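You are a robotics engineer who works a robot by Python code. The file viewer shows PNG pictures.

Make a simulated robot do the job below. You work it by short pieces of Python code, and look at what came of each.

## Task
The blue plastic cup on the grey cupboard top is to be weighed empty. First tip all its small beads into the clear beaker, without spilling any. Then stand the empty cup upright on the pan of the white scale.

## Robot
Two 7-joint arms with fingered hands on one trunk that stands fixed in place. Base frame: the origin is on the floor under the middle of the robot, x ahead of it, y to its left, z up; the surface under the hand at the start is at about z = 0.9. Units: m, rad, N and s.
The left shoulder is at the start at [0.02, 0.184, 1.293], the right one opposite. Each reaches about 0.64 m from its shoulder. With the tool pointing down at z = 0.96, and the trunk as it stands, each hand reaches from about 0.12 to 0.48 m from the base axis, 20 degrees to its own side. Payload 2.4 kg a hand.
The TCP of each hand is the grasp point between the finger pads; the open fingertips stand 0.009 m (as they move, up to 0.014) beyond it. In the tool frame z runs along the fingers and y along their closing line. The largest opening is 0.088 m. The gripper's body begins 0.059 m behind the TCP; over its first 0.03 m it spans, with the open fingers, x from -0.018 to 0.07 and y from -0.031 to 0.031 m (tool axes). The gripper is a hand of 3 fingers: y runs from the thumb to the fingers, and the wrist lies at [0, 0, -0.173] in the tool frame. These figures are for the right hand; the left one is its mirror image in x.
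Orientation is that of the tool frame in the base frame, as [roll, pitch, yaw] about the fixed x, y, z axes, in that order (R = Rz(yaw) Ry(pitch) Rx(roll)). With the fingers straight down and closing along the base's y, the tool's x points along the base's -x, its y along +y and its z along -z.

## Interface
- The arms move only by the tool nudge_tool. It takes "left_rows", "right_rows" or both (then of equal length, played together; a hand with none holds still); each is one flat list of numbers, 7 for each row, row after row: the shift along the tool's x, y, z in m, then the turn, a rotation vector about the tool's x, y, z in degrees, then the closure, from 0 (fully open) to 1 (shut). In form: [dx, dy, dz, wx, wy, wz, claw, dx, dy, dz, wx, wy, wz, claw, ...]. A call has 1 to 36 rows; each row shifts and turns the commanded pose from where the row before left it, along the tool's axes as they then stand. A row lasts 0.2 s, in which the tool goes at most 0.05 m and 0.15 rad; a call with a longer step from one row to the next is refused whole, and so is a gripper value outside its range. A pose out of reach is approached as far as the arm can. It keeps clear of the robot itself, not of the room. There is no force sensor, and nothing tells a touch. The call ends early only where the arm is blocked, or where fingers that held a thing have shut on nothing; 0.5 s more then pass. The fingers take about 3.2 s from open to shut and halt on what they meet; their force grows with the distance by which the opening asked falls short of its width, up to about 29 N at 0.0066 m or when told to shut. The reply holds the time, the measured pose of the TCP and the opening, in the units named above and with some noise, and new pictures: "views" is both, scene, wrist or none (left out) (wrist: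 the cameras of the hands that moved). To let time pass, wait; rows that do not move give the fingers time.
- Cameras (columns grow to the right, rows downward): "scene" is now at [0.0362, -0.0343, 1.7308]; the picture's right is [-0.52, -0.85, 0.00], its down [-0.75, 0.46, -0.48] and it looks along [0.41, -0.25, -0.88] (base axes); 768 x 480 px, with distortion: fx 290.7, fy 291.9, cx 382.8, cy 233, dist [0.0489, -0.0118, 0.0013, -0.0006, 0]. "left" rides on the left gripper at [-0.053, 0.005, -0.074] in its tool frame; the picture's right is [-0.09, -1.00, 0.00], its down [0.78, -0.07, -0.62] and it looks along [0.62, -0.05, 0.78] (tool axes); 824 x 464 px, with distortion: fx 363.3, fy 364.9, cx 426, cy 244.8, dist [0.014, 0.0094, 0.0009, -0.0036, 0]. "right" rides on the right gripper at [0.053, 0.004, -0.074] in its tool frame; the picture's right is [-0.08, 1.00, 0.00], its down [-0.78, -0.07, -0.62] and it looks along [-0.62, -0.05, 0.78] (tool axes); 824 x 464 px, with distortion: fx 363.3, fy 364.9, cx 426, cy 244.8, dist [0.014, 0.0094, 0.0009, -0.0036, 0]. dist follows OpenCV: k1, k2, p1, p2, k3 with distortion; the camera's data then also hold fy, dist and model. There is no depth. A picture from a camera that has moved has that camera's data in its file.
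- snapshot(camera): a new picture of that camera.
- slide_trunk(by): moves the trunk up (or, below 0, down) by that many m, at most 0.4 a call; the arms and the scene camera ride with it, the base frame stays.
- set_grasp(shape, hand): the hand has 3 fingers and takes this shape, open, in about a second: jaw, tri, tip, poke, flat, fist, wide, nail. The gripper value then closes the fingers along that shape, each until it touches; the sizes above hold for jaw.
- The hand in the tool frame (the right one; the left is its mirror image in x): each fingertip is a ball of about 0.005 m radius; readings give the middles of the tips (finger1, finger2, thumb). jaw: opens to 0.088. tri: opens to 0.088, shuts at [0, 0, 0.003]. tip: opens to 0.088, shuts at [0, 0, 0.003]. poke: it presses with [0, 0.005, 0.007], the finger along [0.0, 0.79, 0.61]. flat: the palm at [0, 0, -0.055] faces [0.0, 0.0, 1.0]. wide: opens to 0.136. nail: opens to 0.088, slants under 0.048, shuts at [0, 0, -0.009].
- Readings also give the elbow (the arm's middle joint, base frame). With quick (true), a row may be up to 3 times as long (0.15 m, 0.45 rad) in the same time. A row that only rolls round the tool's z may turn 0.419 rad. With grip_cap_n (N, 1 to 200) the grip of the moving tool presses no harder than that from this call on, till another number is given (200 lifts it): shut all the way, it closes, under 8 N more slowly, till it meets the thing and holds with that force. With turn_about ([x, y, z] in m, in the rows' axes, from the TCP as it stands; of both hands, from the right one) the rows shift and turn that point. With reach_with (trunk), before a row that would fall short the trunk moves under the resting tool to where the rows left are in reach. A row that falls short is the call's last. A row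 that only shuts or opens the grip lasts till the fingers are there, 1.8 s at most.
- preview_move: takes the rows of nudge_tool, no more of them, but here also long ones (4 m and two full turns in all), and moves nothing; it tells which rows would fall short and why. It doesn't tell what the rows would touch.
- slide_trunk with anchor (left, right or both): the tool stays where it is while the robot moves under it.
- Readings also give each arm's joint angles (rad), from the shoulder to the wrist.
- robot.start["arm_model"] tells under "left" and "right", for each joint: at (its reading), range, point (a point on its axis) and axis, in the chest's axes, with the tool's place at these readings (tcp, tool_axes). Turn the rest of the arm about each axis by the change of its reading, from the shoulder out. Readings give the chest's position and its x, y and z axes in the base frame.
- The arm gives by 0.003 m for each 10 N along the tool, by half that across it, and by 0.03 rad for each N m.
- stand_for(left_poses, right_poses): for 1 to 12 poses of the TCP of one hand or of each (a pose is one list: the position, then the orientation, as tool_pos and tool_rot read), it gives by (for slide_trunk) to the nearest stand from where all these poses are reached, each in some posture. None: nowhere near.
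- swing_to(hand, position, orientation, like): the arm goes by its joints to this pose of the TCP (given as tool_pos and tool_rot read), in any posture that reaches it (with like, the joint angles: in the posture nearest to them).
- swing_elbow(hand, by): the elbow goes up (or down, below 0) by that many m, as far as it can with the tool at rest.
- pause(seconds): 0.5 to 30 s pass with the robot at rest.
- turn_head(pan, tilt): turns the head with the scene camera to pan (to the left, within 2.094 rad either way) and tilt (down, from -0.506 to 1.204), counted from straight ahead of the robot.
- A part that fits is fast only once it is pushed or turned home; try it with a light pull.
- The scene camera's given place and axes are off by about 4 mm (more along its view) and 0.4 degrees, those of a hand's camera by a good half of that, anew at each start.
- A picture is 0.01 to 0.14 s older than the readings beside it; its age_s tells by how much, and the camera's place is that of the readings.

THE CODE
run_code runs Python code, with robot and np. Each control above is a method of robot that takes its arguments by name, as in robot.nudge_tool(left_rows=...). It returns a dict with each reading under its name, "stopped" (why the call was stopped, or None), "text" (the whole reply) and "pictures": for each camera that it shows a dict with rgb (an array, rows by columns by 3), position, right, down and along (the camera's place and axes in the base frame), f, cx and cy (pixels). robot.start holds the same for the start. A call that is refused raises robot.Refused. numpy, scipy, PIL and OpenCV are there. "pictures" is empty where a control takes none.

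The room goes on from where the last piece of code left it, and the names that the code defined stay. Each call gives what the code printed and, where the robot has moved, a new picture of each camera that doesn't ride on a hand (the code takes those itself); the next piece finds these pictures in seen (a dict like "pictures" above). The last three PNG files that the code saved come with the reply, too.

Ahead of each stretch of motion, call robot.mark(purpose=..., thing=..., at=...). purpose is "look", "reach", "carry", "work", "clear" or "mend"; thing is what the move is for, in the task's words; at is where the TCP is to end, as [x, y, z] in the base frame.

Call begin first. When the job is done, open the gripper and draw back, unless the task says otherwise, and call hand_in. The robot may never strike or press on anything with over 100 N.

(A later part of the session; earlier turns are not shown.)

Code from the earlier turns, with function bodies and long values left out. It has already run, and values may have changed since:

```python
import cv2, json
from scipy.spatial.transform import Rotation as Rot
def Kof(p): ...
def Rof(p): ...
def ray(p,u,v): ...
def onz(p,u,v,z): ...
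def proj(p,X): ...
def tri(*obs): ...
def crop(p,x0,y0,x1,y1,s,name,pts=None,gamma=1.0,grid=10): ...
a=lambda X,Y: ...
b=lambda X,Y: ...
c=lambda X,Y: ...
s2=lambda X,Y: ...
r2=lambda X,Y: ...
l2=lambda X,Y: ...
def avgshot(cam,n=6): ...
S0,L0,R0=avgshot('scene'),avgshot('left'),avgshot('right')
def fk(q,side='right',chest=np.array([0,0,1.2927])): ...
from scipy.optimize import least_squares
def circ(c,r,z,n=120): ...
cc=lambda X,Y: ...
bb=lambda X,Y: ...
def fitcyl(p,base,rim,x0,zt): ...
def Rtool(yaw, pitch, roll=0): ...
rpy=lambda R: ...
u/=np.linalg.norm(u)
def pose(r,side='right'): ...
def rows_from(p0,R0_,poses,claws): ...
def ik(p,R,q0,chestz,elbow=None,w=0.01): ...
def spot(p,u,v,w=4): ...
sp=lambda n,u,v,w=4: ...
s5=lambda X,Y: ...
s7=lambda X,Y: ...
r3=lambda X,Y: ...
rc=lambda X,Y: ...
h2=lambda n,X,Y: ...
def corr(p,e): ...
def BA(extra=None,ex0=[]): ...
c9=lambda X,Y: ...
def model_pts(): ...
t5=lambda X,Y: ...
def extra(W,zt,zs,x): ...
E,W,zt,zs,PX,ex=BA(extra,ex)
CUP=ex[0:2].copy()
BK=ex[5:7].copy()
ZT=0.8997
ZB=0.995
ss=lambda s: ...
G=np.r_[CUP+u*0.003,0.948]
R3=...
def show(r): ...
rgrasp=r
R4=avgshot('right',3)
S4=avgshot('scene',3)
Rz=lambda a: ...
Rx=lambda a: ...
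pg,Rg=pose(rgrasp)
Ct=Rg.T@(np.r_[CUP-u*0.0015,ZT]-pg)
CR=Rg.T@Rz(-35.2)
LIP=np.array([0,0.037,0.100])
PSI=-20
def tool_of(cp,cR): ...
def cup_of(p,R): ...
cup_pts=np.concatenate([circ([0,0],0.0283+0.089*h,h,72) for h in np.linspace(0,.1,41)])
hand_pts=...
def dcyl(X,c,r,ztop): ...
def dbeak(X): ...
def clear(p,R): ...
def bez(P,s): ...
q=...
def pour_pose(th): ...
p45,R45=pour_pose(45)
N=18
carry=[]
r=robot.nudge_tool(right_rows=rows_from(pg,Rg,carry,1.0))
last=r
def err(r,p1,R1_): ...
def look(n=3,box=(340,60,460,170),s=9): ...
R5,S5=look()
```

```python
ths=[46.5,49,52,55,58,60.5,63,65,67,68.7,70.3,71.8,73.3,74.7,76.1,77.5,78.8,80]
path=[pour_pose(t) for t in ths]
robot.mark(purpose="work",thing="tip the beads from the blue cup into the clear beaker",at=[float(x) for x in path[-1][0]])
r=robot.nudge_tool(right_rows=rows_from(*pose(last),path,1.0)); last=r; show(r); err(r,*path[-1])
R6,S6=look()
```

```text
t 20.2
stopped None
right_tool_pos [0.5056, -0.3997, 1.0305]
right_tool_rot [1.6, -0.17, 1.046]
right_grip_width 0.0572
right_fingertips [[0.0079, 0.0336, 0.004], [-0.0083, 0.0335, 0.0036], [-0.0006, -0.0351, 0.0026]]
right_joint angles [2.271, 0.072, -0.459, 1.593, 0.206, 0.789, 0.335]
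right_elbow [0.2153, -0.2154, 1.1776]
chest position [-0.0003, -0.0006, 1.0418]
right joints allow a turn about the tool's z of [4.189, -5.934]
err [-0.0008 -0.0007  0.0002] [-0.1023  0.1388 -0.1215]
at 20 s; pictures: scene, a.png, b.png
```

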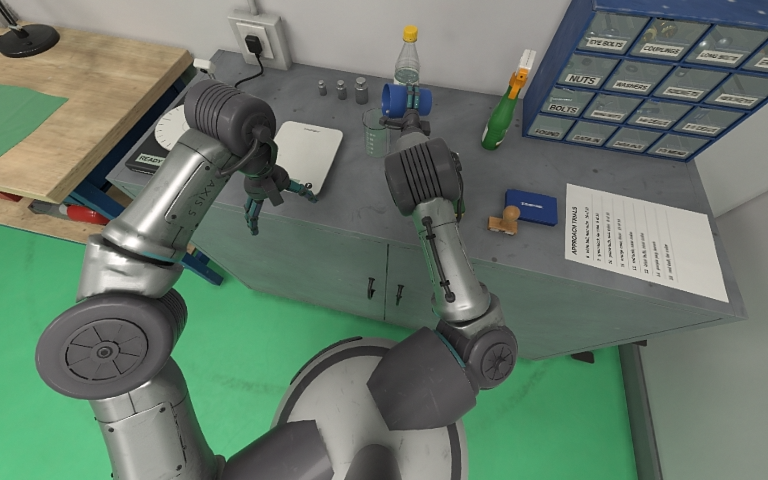

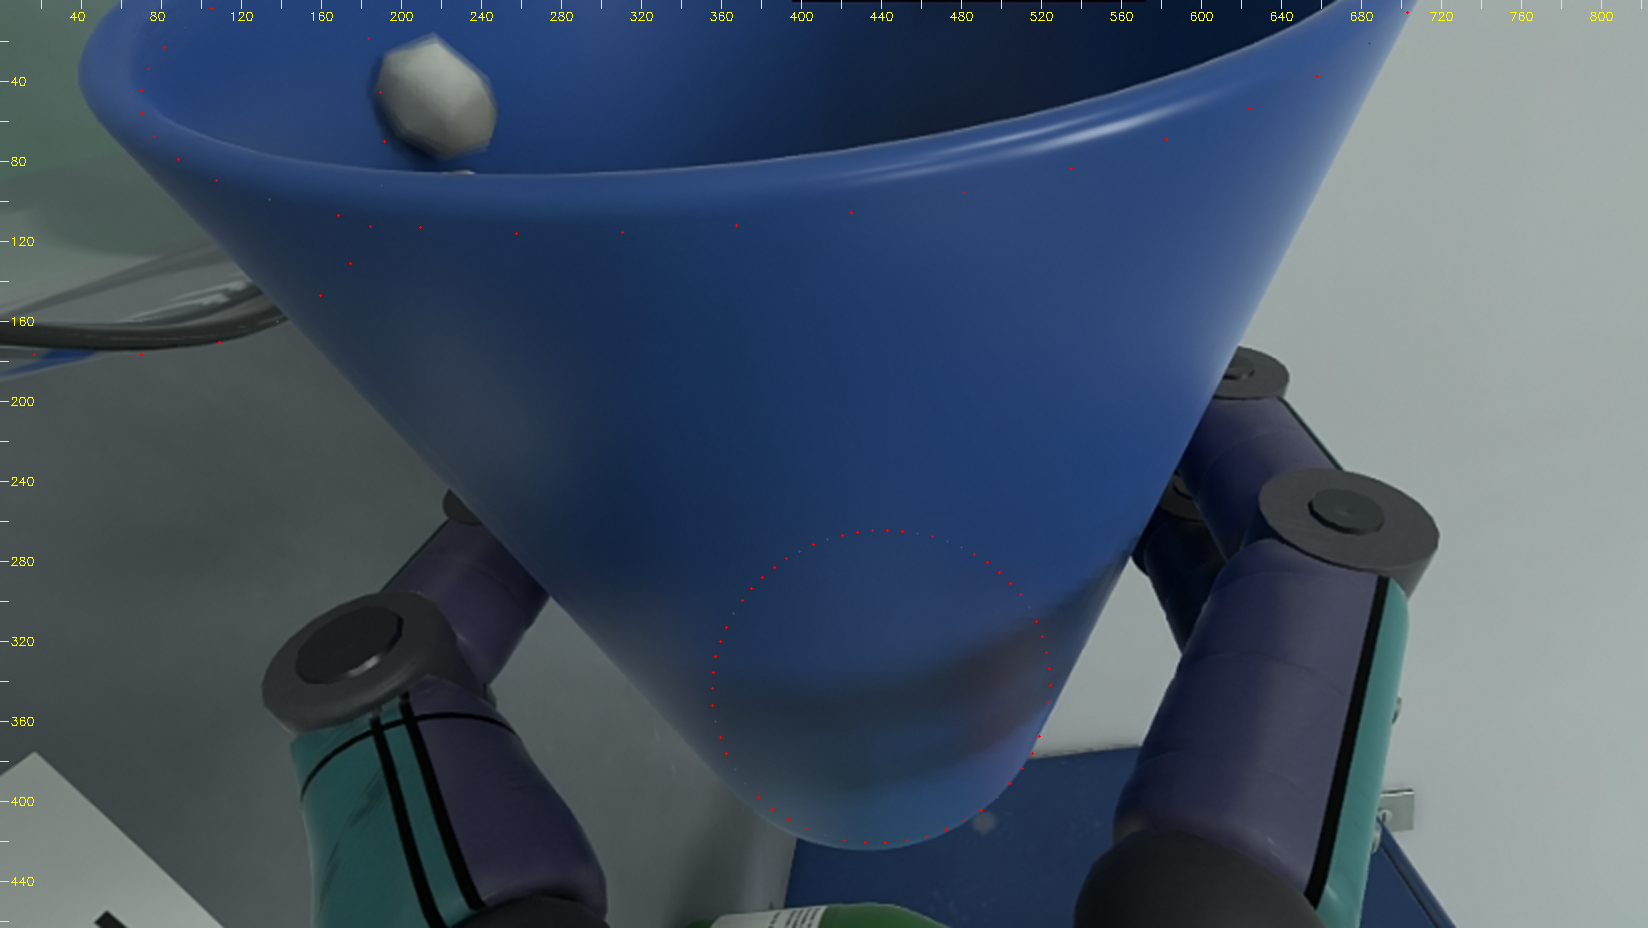

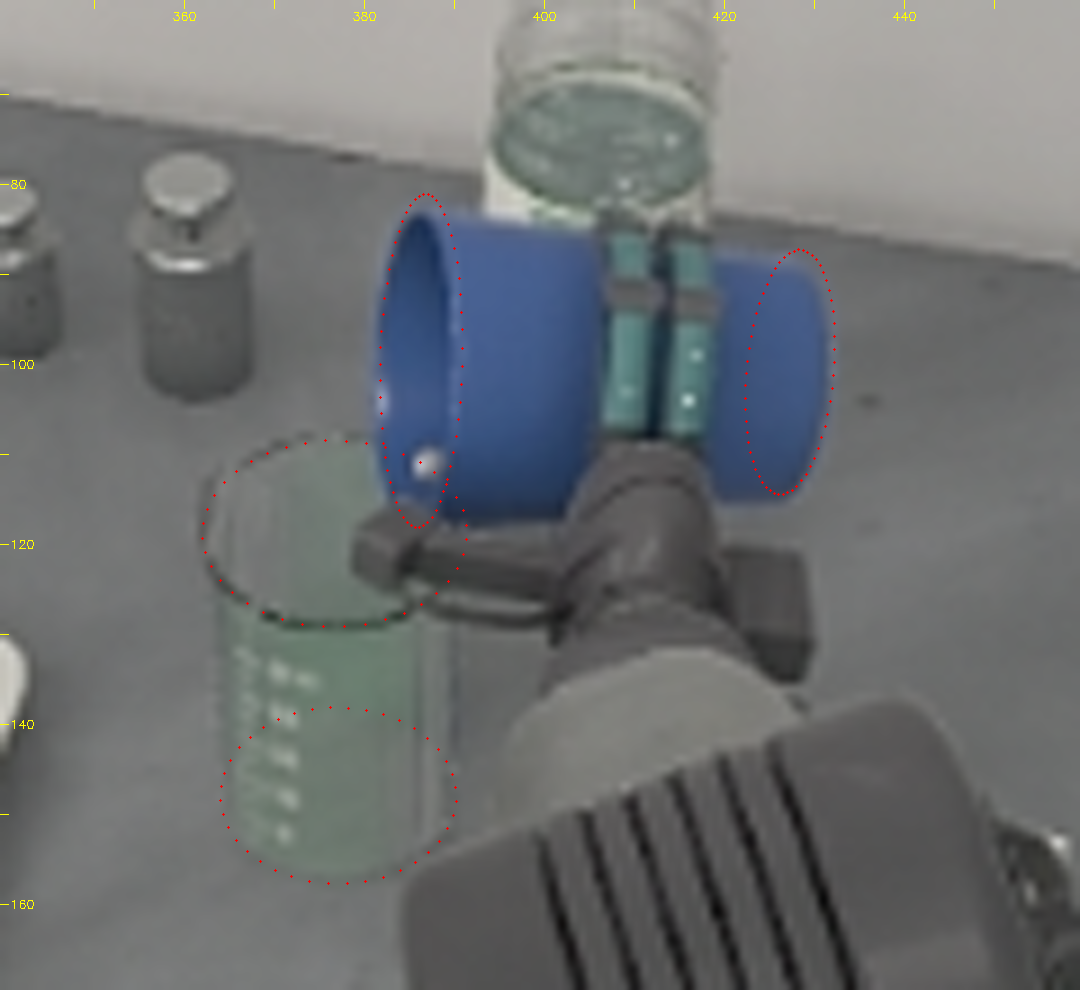

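```python
Ct=Ct+np.array([0,-0.0015,0])
ths=list(np.arange(80.8,100.1,0.8))
path=[pour_pose(t) for t in ths]
robot.mark(purpose="work",thing="tip the beads from the blue cup into the clear beaker",at=[float(x) for x in path[-1][0]])
r=robot.nudge_tool(right_rows=rows_from(*pose(last),path,1.0)); last=r; show(r); err(r,*path[-1])
R7,S7=look(1)
```

```text
t 25.7
stopped None
right_tool_pos [0.5116, -0.3848, 1.0444]
right_tool_rot [1.535, 0.168, 1.046]
right_grip_width 0.0572
right_fingertips [[0.0079, 0.0336, 0.004], [-0.0083, 0.0335, 0.0036], [-0.0006, -0.0351, 0.0026]]
right_joint angles [2.211, -0.072, -0.576, 1.593, 0.267, 0.805, 0.14]
right_elbow [0.2248, -0.1817, 1.1655]
chest position [-0.0003, -0.0005, 1.0418]
right joints allow a turn about the tool's z of [4.538, -4.014]
err [0.0008 0.0022 0.0001] [ 0.0489 -0.2797 -0.0989]
at 26 s; pictures: scene, a.png, b.png
```

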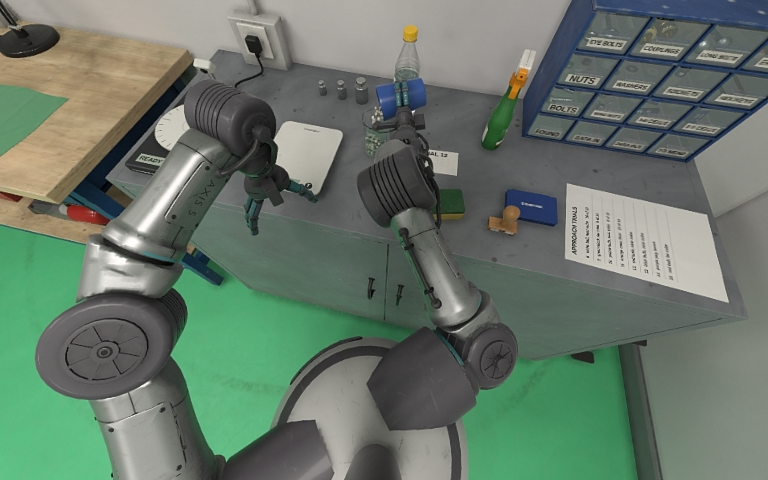

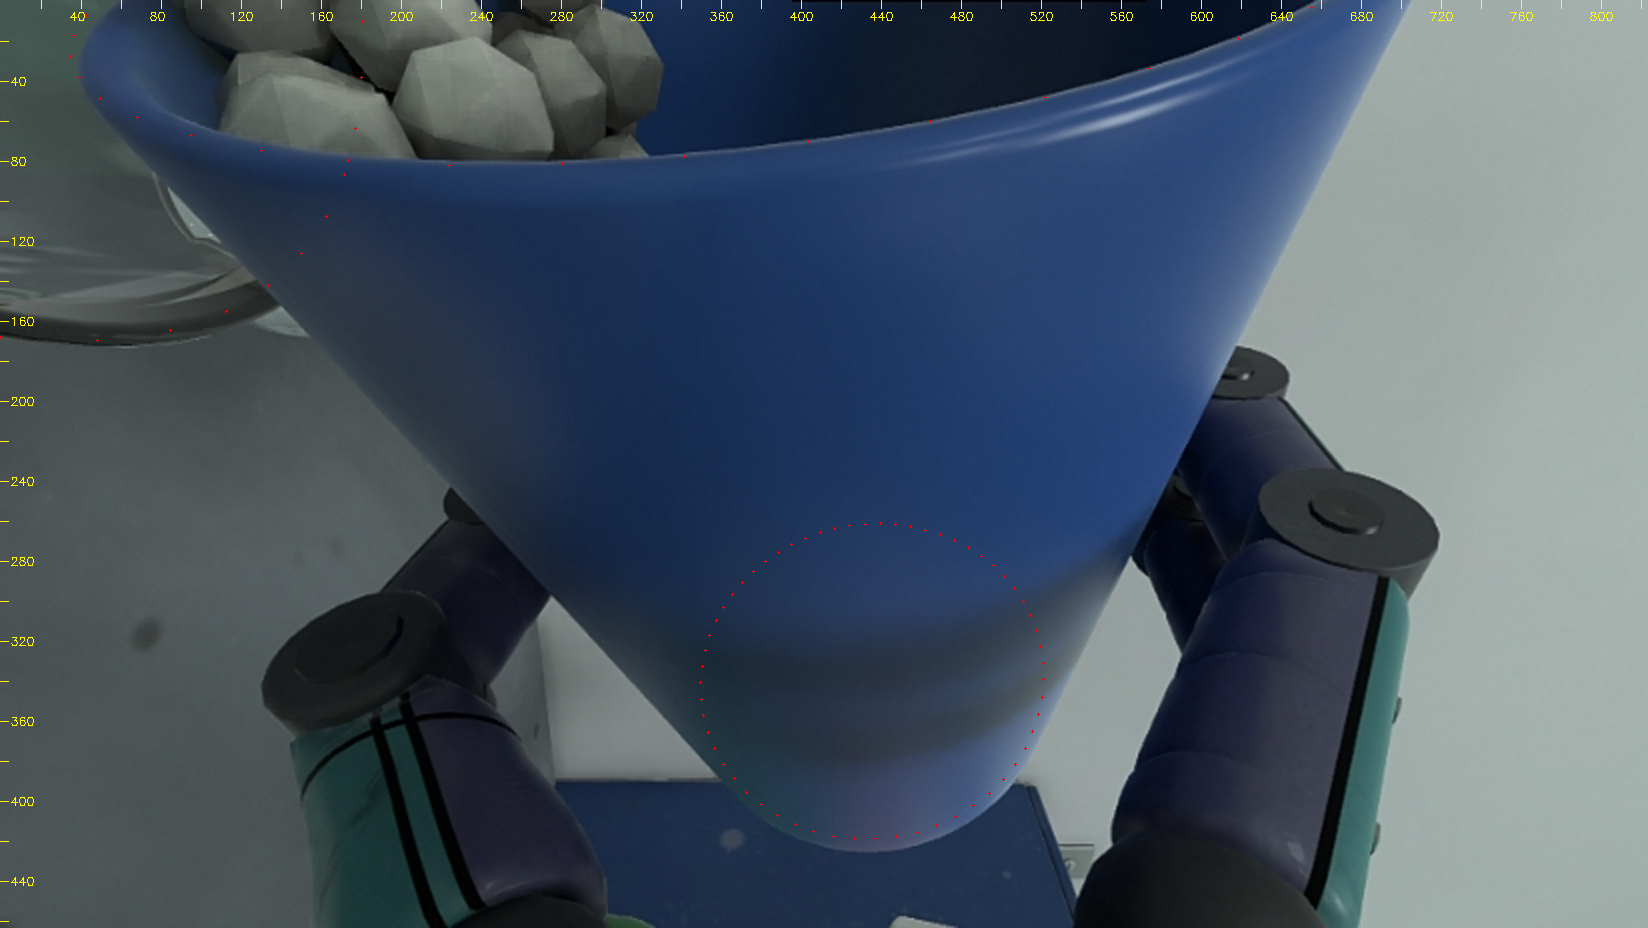

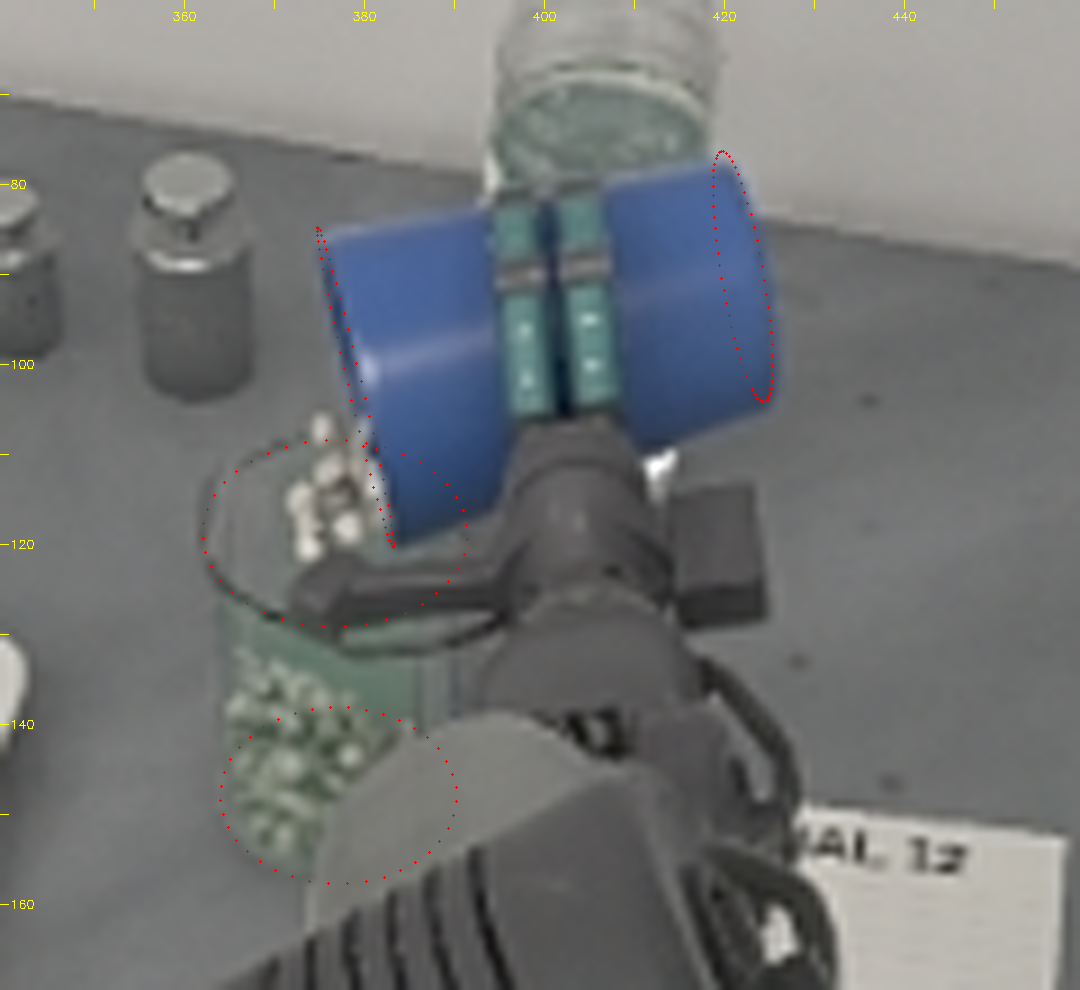

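```python
ths=[100.8,101.6,102.5,103.5,104.5,105.7,107,108.5,110,112,114,116,118.5,121,123,124.5,125]
path=[pour_pose(t) for t in ths]
print(np.min([clear(*c_) for c_ in path],0))
robot.mark(purpose="work",thing="tip the beads from the blue cup into the clear beaker",at=[float(x) for x in path[-1][0]])
r=robot.nudge_tool(right_rows=rows_from(*pose(last),path+path[-1:]*2,1.0)); last=r; show(r); err(r,*path[-1])
R8,S8=look(3,box=(300,50,480,200),s=7)
L8=avgshot('left',3); crop(L8,0,0,824,464,2,'c.png',grid=20)
```

```text
[0.0084 0.016  0.0603 0.1534 0.0867]
t 29.6
stopped None
right_tool_pos [0.5171, -0.3653, 1.059]
right_tool_rot [1.453, 0.601, 1.014]
right_grip_width 0.0572
right_fingertips [[0.0079, 0.0336, 0.004], [-0.0083, 0.0335, 0.0036], [-0.0006, -0.0351, 0.0026]]
right_joint angles [2.143, -0.22, -0.705, 1.592, 0.314, 0.806, -0.143]
right_elbow [0.2303, -0.1474, 1.1534]
chest position [-0.0004, -0.0006, 1.0422]
right joints allow a turn about the tool's z of [5.585, -3.316]
err [-0.0018 -0.0007 -0.0001] [ 0.0123  0.1359 -0.1019]
at 30 s; pictures: scene, a.png, b.png, c.png
```

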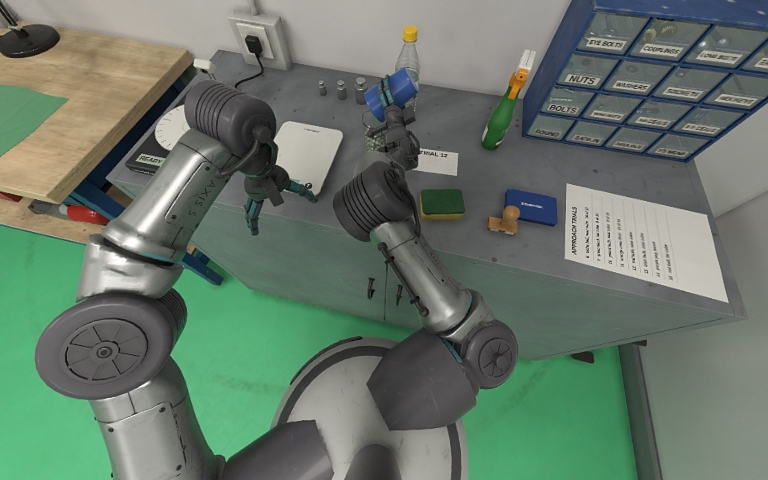

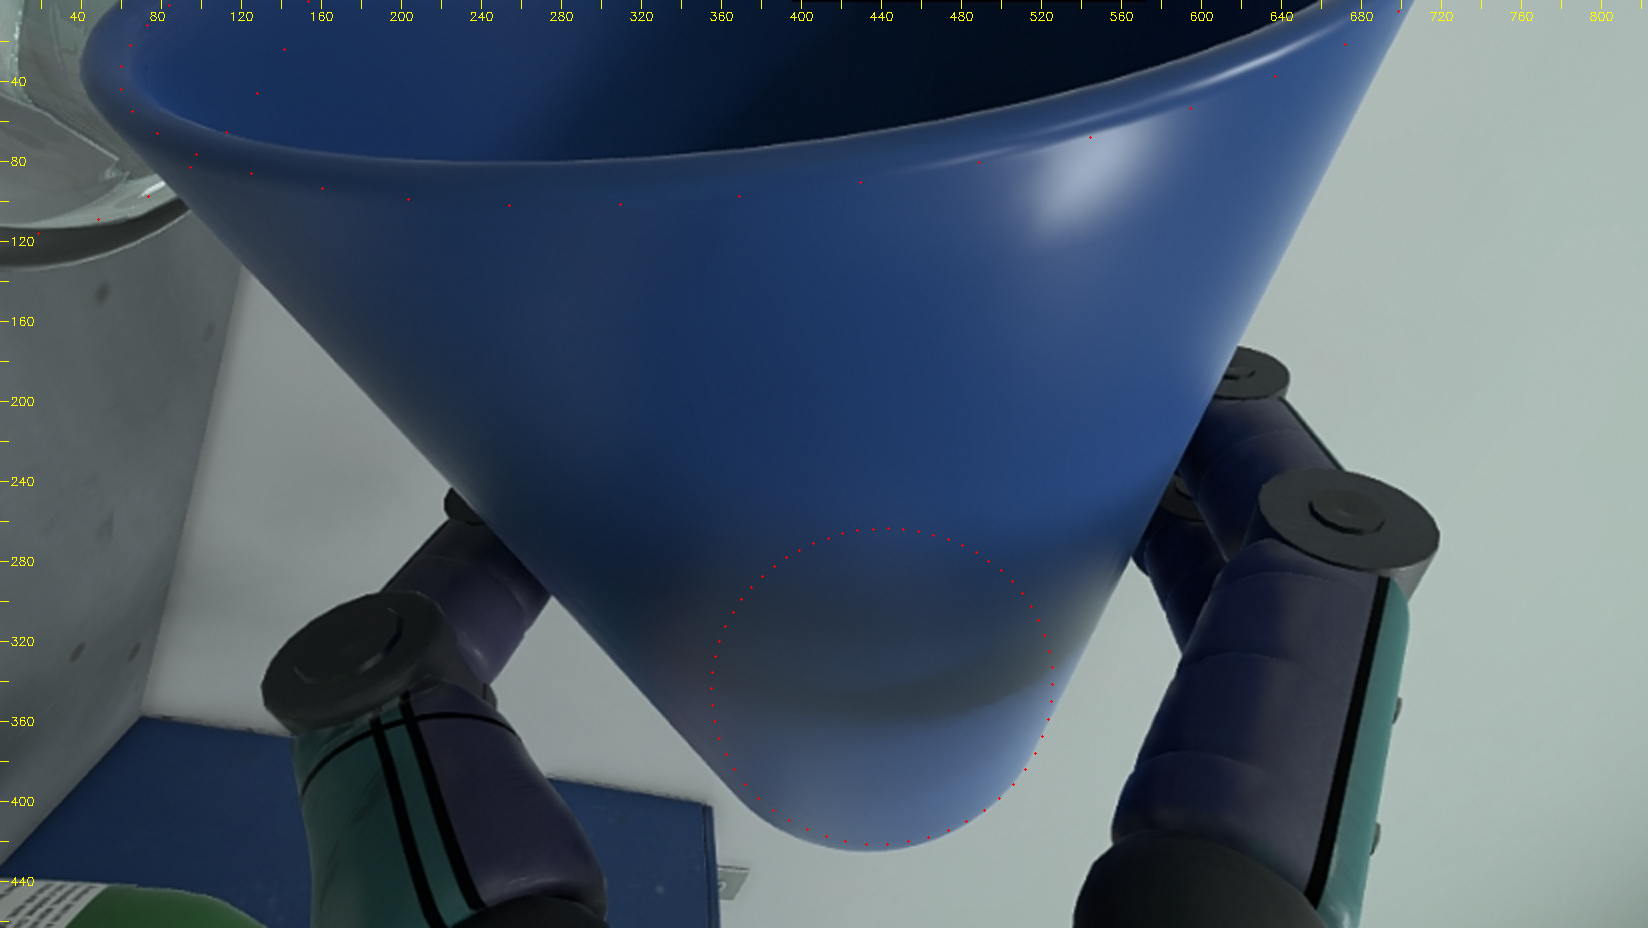

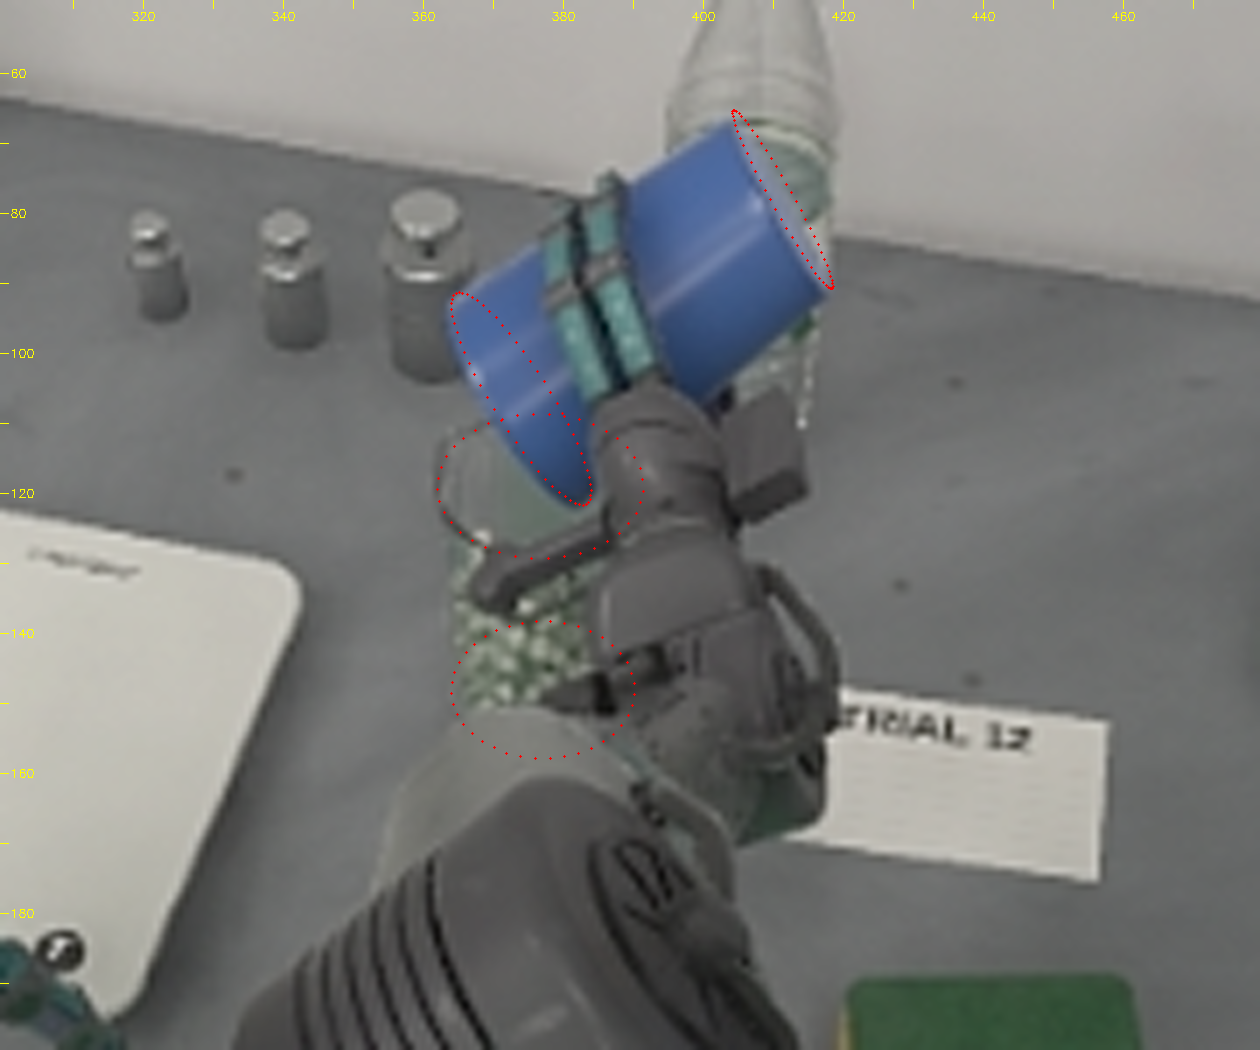

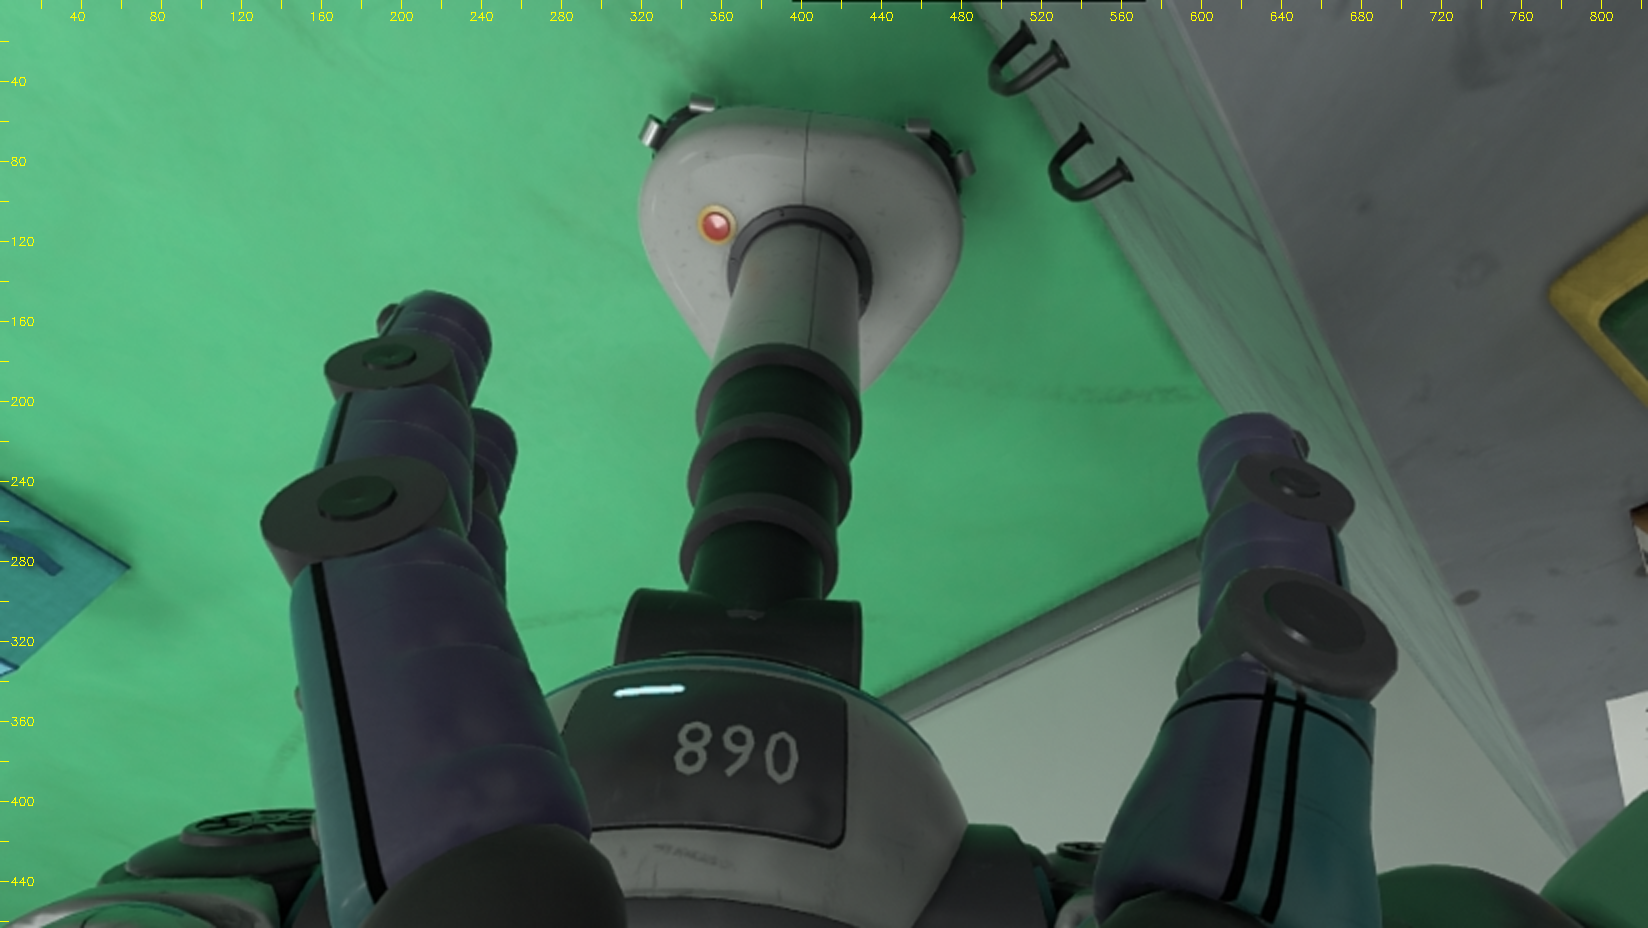

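```python
def sil(p,regs):
    im=cv2.GaussianBlur(p['rgb'].astype(np.float32),(0,0),0.8); m=((im[...,2]-im[...,1])/(im.sum(2)+30)>0.045).astype(np.uint8)
    n,lab=cv2.connectedComponents(m); m=(lab==lab[200,400]).astype(np.uint8)
    c=max(cv2.findContours(m,cv2.RETR_EXTERNAL,cv2.CHAIN_APPROX_NONE)[0],key=len)[:,0]
    return np.array([q for q in c[::6] if any(x0<=q[0]<=x1 and y0<=q[1]<=y1 for x0,y0,x1,y1 in regs)],float)
def fit_inhand(p,pts):
    cam=corr(p,E['R']); 
    def model(x):
        cR=CR@Rot.from_rotvec([x[3],x[4],0]).as_matrix()
        X=np.r_[circ([0,0],.0283,0.0005,180),circ([0,0],.0371,.0990,360)]@cR.T+Ct+x[:3]
        return cv2.convexHull(proj(camT,X).astype(np.float32))
    f=lambda x:(lambda h:[cv2.pointPolygonTest(h,(float(a_),float(b_)),True) for a_,b_ in pts])(model(x))
    def J(x):
        st=np.array([2e-4]*3+[2e-3]*2); return np.array([(np.array(f(x+np.eye(5)[i]*st[i]))-np.array(f(x-np.eye(5)[i]*st[i])))/(2*st[i]) for i in range(5)]).T
    s=least_squares(f,np.zeros(5),jac=J,loss='soft_l1',x_scale=[1e-3]*3+[1e-2]*2); return s.x,np.median(np.abs(s.fun))
pt0,Rt0=pose(robot.start)
camT=dict(R0); camT['position']=np.array([0.0530,0.004,-0.074])
for k in ['right','down','along']: camT[k]=Rt0.T@R0[k]
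camT=corr(camT,E['R'])
regs=[(20,5,200,215),(280,300,530,440),(625,5,720,150),(520,290,560,400)]
for n,p in [('R3',R3),('R4',R4),('R5',R5),('R8',R8)]:
    x,e=fit_inhand(p,sil(p,regs)); print(n,'base shift in cup axes',CR.T@x[:3],'tilt',np.degrees(x[3:]),round(e,2))
PL=np.array([0.607,-0.154]); ZS=ZT+0.0145; PSI2=10
p0,Rc=pose(last); pH,RH=tool_of(np.r_[PL,ZS+0.025],Rz(PSI2))
N=26; path=[]
for i in range(1,N+1):
    t=i/N; s=ss(t)
    p=bez([p0,p0+[0,0,0.05],np.r_[p0[:2]+[.02,0.02],1.115],np.r_[pH[:2],1.10],pH],s)
    cR=Rz(PSI+(PSI2-PSI)*ss((t-.15)/.8))@Rx(-125*(1-ss(t/.9)))
    path.append((p,cR@CR.T))
Lp=np.array([[0.324,-0.091,1.09,.007],[0.324,-0.085,1.12,.01],[0.324,-0.04,1.17,.035],[0.324,-0.04,1.22,.035],[0.324,-0.04,1.265,.05],[.28,-.04,1.19,.02],[.38,-.04,1.166,.02]])
q=np.array(last['right_joint angles']); Rp=Rc
for p,R in path:
    q,e=ik(p,R,q,1.042); P=fk(q,'right',np.array([0,0,1.042]))[2]
    arm=[(P[3],.062)]+[(P[4]*(1-a_)+P[5]*a_,.045) for a_ in np.linspace(0,1,6)]
    d=min(np.min(np.linalg.norm(Lp[:,:3]-c_,axis=1)-Lp[:,3]-r_) for c_,r_ in arm)
    print(p,clear(p,R)[:3],P[3],round(d,3),round(Rot.from_matrix(Rp.T@R).magnitude(),3)); Rp=R
print(robot.preview_move(right_rows=rows_from(p0,Rc,path+[(pH-[0,0,.025],RH)],1.0))['text'])
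```

```text
R3 base shift in cup axes [-0.0006  0.0005  0.0016] tilt [0.2466 0.6706] 0.46
R4 base shift in cup axes [-0.0015  0.0003  0.0017] tilt [0.2414 0.687 ] 0.43
R5 base shift in cup axes [-0.0001  0.      0.0019] tilt [ 0.2103 -0.6403] 1.37
R8 base shift in cup axes [-0.0011  0.0005  0.0019] tilt [0.5501 0.4035] 0.83
[ 0.5171 -0.3653  1.0599] [0.0133 0.0177 0.0655] [ 0.229  -0.1494  1.1559] 0.043 0.013
[ 0.5171 -0.3653  1.0623] [0.0163 0.0212 0.0653] [ 0.2274 -0.1505  1.159 ] 0.044 0.033
[ 0.5173 -0.3651  1.066 ] [0.0213 0.025  0.065 ] [ 0.225  -0.1524  1.1638] 0.046 0.053
[ 0.5176 -0.3647  1.0707] [0.0277 0.0248 0.0647] [ 0.2217 -0.1549  1.1697] 0.048 0.071
[ 0.5183 -0.3637  1.0759] [0.0351 0.0259 0.0642] [ 0.2176 -0.1587  1.1767] 0.053 0.087
[ 0.5196 -0.3618  1.0814] [0.0428 0.029  0.0635] [ 0.2128 -0.1641  1.1845] 0.059 0.101
[ 0.5215 -0.3586  1.0867] [0.0497 0.0341 0.0629] [ 0.2074 -0.1709  1.1922] 0.068 0.113
[ 0.5243 -0.3536  1.0915] [0.0579 0.0404 0.0628] [ 0.2019 -0.1785  1.1994] 0.077 0.124
[ 0.5281 -0.3463  1.0955] [0.067  0.0444 0.0642] [ 0.1966 -0.1867  1.2054] 0.087 0.132
[ 0.533  -0.3366  1.0984] [0.0644 0.0487 0.0679] [ 0.1921 -0.1949  1.2098] 0.097 0.138
[ 0.539  -0.3242  1.0999] [0.061  0.0498 0.0748] [ 0.1891 -0.2025  1.2122] 0.104 0.142
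[ 0.5459 -0.3091  1.0999] [0.0593 0.0521 0.0852] [ 0.1879 -0.2092  1.2125] 0.104 0.144
[ 0.5536 -0.2918  1.0982] [0.0516 0.0638 0.0991] [ 0.1889 -0.2149  1.2107] 0.101 0.144
[ 0.5619 -0.2728  1.0947] [0.0487 0.0818 0.1152] [ 0.1919 -0.2195  1.2066] 0.096 0.142
[ 0.5703 -0.2529  1.0892] [0.0554 0.0856 0.1287] [ 0.1968 -0.2233  1.2005] 0.09 0.137
[ 0.5785 -0.2331  1.0819] [0.0608 0.0872 0.1446] [ 0.2031 -0.2266  1.1922] 0.084 0.13
[ 0.5862 -0.2142  1.0728] [0.0663 0.0901 0.1615] [ 0.2104 -0.2296  1.182 ] 0.079 0.122
[ 0.593  -0.1973  1.0622] [0.0775 0.085  0.1781] [ 0.2178 -0.2326  1.1701] 0.077 0.111
[ 0.5987 -0.183   1.0504] [0.0915 0.0791 0.193 ] [ 0.2249 -0.2358  1.157 ] 0.075 0.098
[ 0.6031 -0.1718  1.0379] [0.1053 0.0769 0.2041] [ 0.2311 -0.2392  1.1433] 0.075 0.083
[ 0.6063 -0.1637  1.0252] [0.1157 0.0774 0.2116] [ 0.2361 -0.2426  1.13  ] 0.075 0.065
[ 0.6083 -0.1585  1.0132] [0.1211 0.0792 0.2163] [ 0.2398 -0.2457  1.1178] 0.078 0.046
[ 0.6094 -0.1557  1.0025] [0.1233 0.0813 0.2183] [ 0.2423 -0.2481  1.1079] 0.081 0.025
[ 0.6098 -0.1545  0.9941] [0.1237 0.0824 0.2189] [ 0.2439 -0.2493  1.1009] 0.084 0.008
[ 0.6099 -0.1542  0.9885] [0.1235 0.0827 0.2191] [ 0.2448 -0.2498  1.0968] 0.085 0.002
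[ 0.6099 -0.1542  0.9866] [0.1234 0.0827 0.2191] [ 0.2451 -0.2499  1.0955] 0.086 0.0
every row is in reach
right fingertips at the last pose, as now bent (base frame): [[0.621, -0.187, 0.967], [0.618, -0.187, 0.951], [0.606, -0.12, 0.959]]
at 30 s; pictures: scene
```

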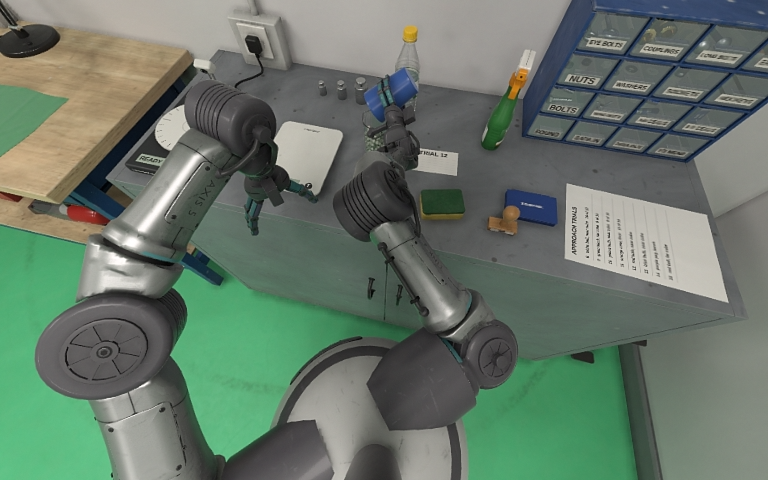

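```python
robot.mark(purpose="carry",thing="empty blue cup to the pan of the white scale",at=[float(x) for x in pH-[0,0,.025]])
r=robot.nudge_tool(right_rows=rows_from(p0,Rc,path,1.0)); last=r; show(r); err(r,*path[-1])
R9,S9=look(4,box=(260,70,440,220),s=7)
x,e=fit_inhand(R9,sil(R9,regs)); print(CR.T@x[:3],np.degrees(x[3:]),e)
print('cup base',cup_of(*pose(last)))
print(proj(corr(R9,E['R']),[PX[k] for k in ['s_sp','s_H','t_B','t_C','t_G','t_F']]))
```

```text
t 35.2
stopped None
right_tool_pos [0.6101, -0.1558, 0.9847]
right_tool_rot [3.13, -1.4, 0.188]
right_grip_width 0.0572
right_fingertips [[0.0079, 0.0336, 0.004], [-0.0083, 0.0335, 0.0036], [-0.0006, -0.0351, 0.0026]]
right_joint angles [1.876, 0.36, 0.73, 1.065, -0.138, 0.356, 0.874]
right_elbow [0.2458, -0.2524, 1.0933]
chest position [-0.0003, -0.0005, 1.0422]
right joints allow a turn about the tool's z of [4.189, -3.142]
err [ 0.0002 -0.0016 -0.0019] [-0.1359 -0.0246  0.2368]
[0.0057 0.0042 0.002 ] [ 2.7513 -3.8796] 4.922602029985087
cup base (array([ 0.6072, -0.1557,  0.9373]), array([[ 0.9841, -0.1777, -0.0004],
       [ 0.1777,  0.9841,  0.0024],
       [ 0.    , -0.0024,  1.    ]]))
[[312.686  312.7414]
 [527.017  236.4257]
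 [713.1666 242.6991]
 [538.4385 146.2847]
 [448.7456 151.3728]
 [499.2154  92.424 ]]
at 35 s; pictures: scene, a.png, b.png
```

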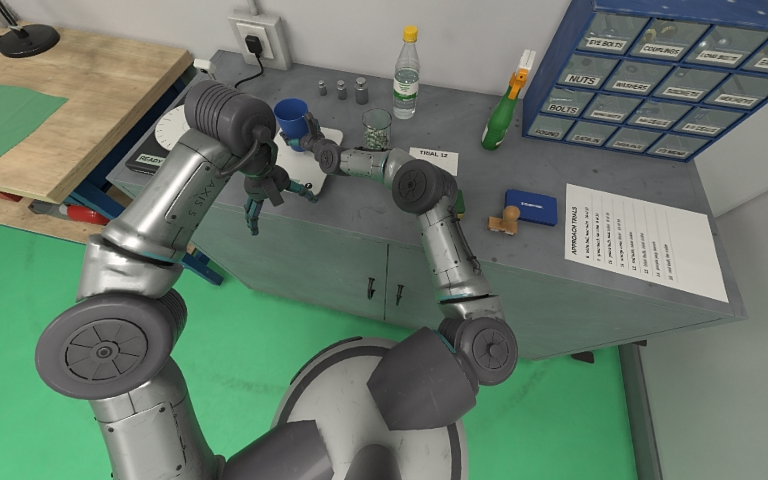

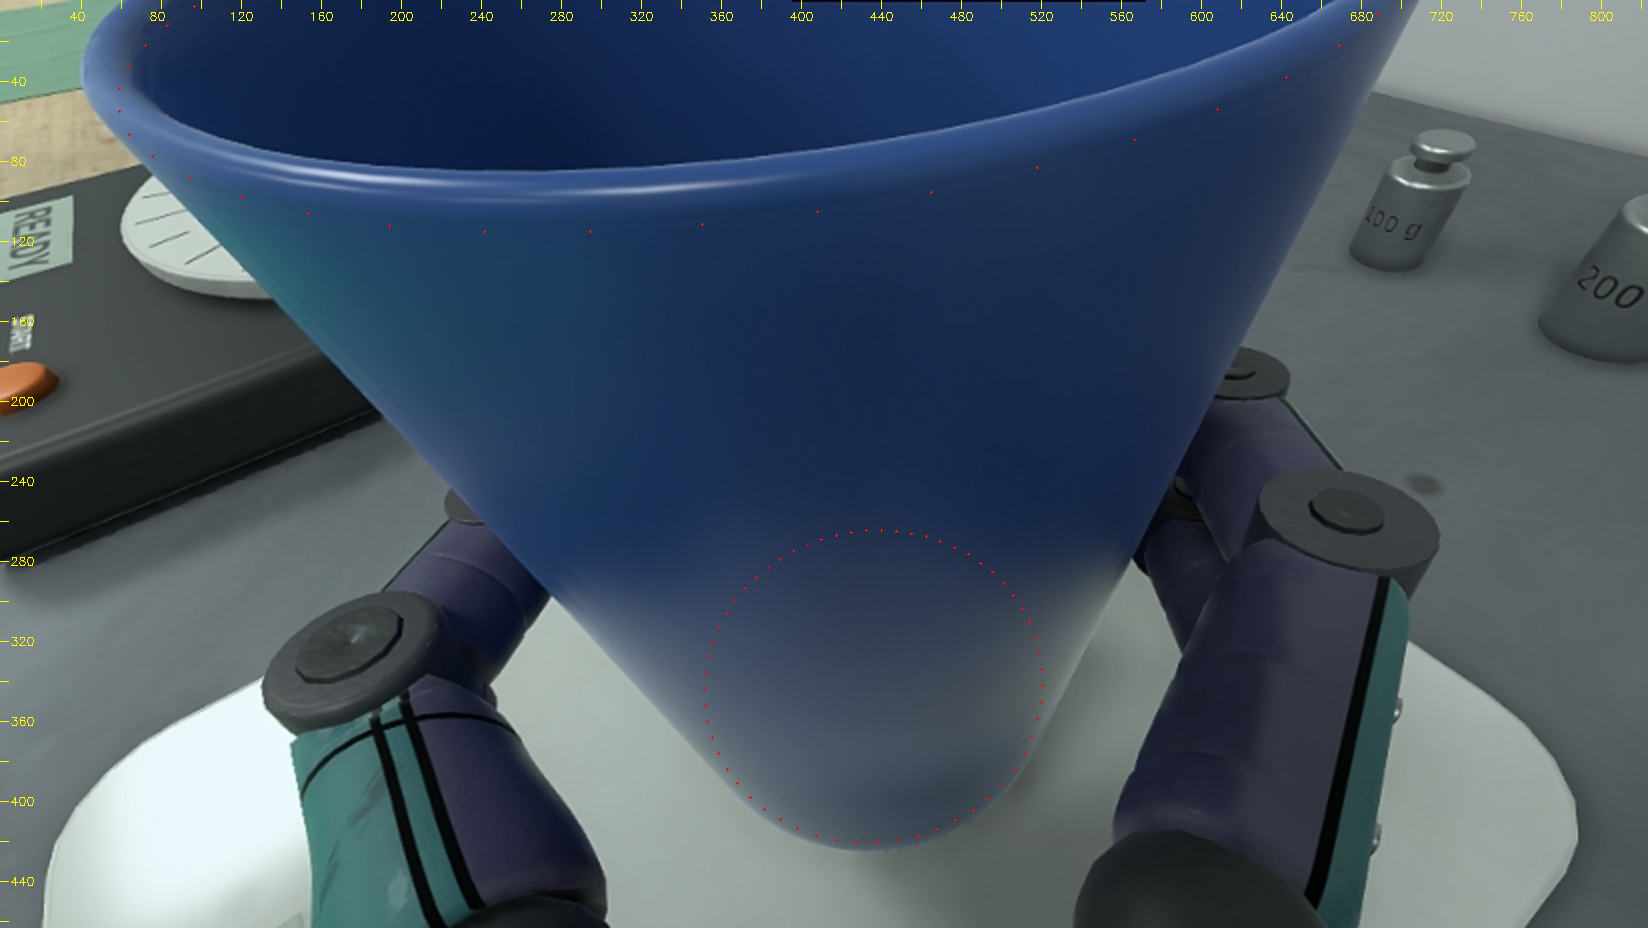

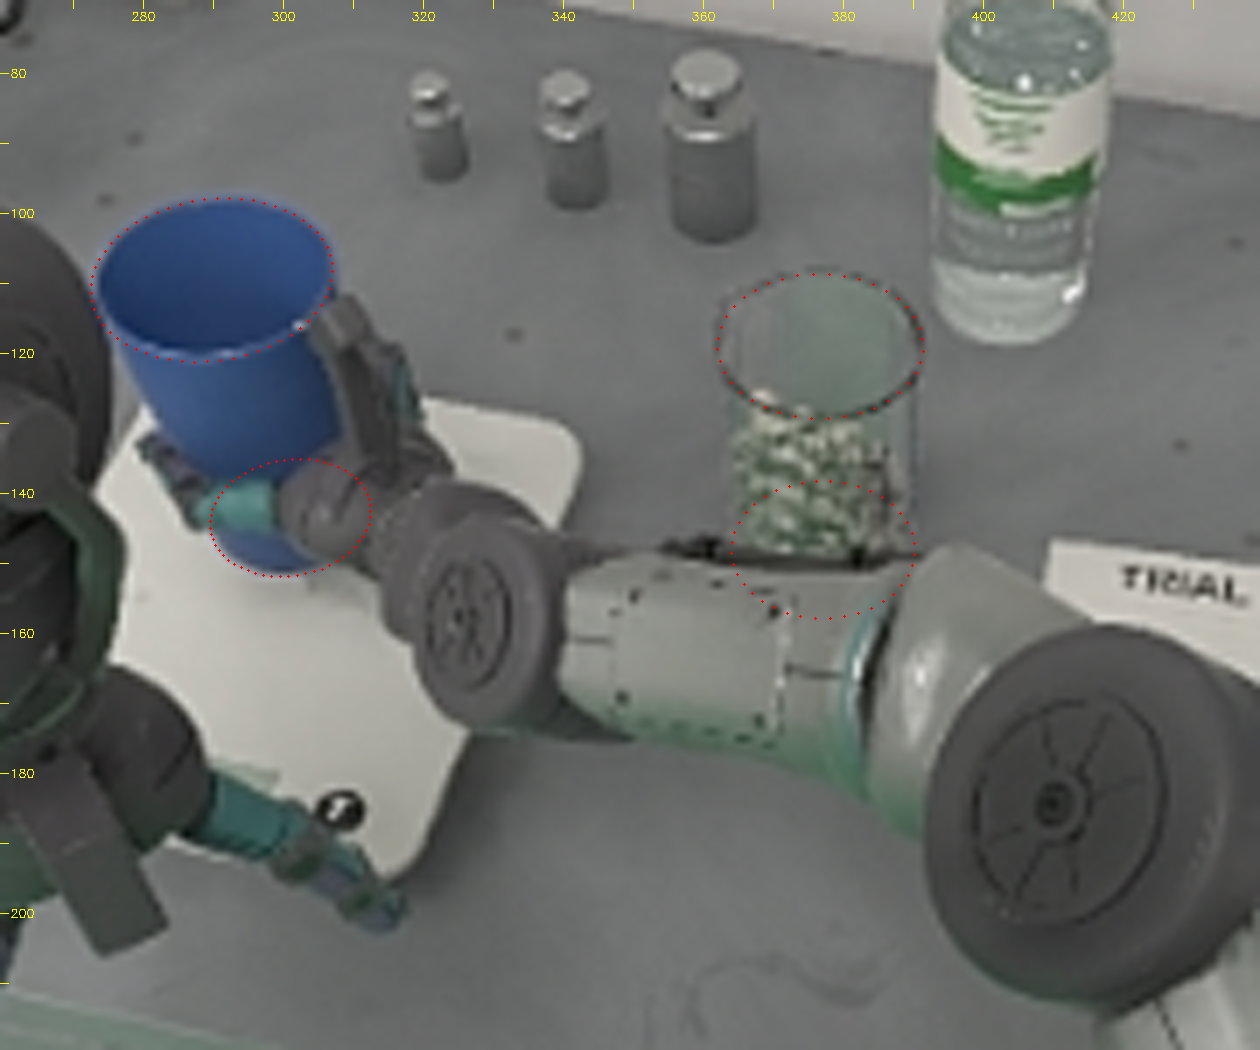

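```python
g=cv2.resize(R0['rgb'].astype(np.float32).mean(2),None,fx=4,fy=4,interpolation=cv2.INTER_CUBIC)
m=(g>128).astype(np.uint8); n,lab=cv2.connectedComponents(m); m=(lab==lab[255*4,505*4]).astype(np.uint8)
cont=(max(cv2.findContours(m,cv2.RETR_EXTERNAL,cv2.CHAIN_APPROX_NONE)[0],key=len)[::4,0]+.5)/4-.5
C9=corr(R9,E['R'])
pts=[(262,677),(205,706),(150,737),(1410,642),(1470,680),(1520,717),(1563,773),(1578,835),(1555,885),(1527,925)]
for z in [.910,.912,.914,.916,.918]:
    poly=np.array([onz(W['R0'],*q,z)[:2]*1000 for q in cont],np.float32)
    print(z,np.round([cv2.pointPolygonTest(poly,tuple(float(v) for v in onz(C9,X/2-.5,Y/2-.5,z)[:2]*1000),True) for X,Y in pts],1), (onz(C9,301/2-.5,912/2-.5,z)-onz(W['R0'],*rc(759,389)[1:],z))[:2]*1000)
```

```text
0.91 [-1.7 -2.4 -5.1 -1.3 -2.  -3.3 -4.3 -5.1 -5.2 -5.7] [-5.3775  4.7018]
0.912 [-1.5 -2.1 -4.  -0.8 -1.7 -2.2 -3.  -3.5 -3.5 -4. ] [-3.9638  3.8772]
0.914 [-1.5 -1.8 -2.8 -0.5 -1.1 -1.4 -1.6 -1.8 -1.9 -2.3] [-2.5501  3.0525]
0.916 [-1.1 -1.6 -1.8 -0.  -0.6 -0.6 -0.3 -0.1 -0.2 -0.6] [-1.1363  2.2278]
0.918 [-0.8 -1.3 -1.2  0.5 -0.3  0.1  1.   1.6  1.5  1.1] [0.2774 1.4031]
at 35 s; pictures: none, as the robot has not moved
```

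```python
hb=(CR.T@(camT['position']-Ct))[2]-0.0019
print('cam over cup base',hb,'at grasp',corr(R3,E['R'])['position'][2]-zt,corr(R4,E['R'])['position'][2]-zt,'cam over pan',C9['position'][2]-0.916, 'gap',C9['position'][2]-0.916-hb)
# fixed pan outline at 0.9145, free camera shift
poly=np.array([onz(W['R0'],*q,.9145)[:2]*1000 for q in cont],np.float32)
pts2=pts+[(100,777),(60,840),(45,900)]
def f(x):
    Cq=dict(C9);Cq['position']=C9['position']+x/1000
    return [cv2.pointPolygonTest(poly,tuple(float(v) for v in onz(Cq,X/2-.5,Y/2-.5,.9145)[:2]*1000),True)+0.4 for X,Y in pts2]+list((onz(Cq,301/2-.5,912/2-.5,.9145)-onz(W['R0'],*rc(759,389)[1:],.9145))[:2]*1000)
s=least_squares(f,np.ones(3),diff_step=0.1); print(s.x,s.fun.round(1),'gap',C9['position'][2]+s.x[2]/1000-.9145-hb)
```

```text
cam over cup base 0.10943089383631038 at grasp 0.11085672001049618 0.11075792067530332 cam over pan 0.13263061239903384 gap 0.02319971856272346
[ 2.6331 -0.9343 -2.6709] [ 0.7  0.4  0.7 -0.1 -0.6 -0.6 -0.   0.6  0.8  0.3 -0.7 -1.7  0.9  0.2 -0.3] gap 0.022028854381914875
at 35 s; pictures: none, as the robot has not moved
```

```python
p0,Rc=pose(last)
path=[(p0-[0,0,d],Rc) for d in [0.003,0.009,0.0145,0.018,0.0203,0.0217,0.0225]]
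robot.mark(purpose="carry",thing="empty blue cup onto the pan of the white scale",at=[float(x) for x in path[-1][0]])
r=robot.nudge_tool(right_rows=rows_from(p0,Rc,path,1.0)); last=r; show(r); err(r,*path[-1])
R10,S10=look(4,box=(260,70,440,220),s=7)
```

```text
t 36.7
stopped None
right_tool_pos [0.6103, -0.1549, 0.9641]
right_tool_rot [3.128, -1.401, 0.19]
right_grip_width 0.0569
right_fingertips [[0.0079, 0.0336, 0.004], [-0.0083, 0.0335, 0.0036], [-0.0006, -0.0351, 0.0026]]
right_joint angles [1.806, 0.365, 0.77, 1.044, -0.206, 0.382, 0.894]
right_elbow [0.2477, -0.2514, 1.0782]
chest position [-0.0006, -0.0005, 1.0423]
right joints allow a turn about the tool's z of [4.189, -3.316]
err [0.0002 0.0009 0.0019] [-0.0083 -0.0599  0.0017]
at 37 s; pictures: scene, a.png, b.png
```

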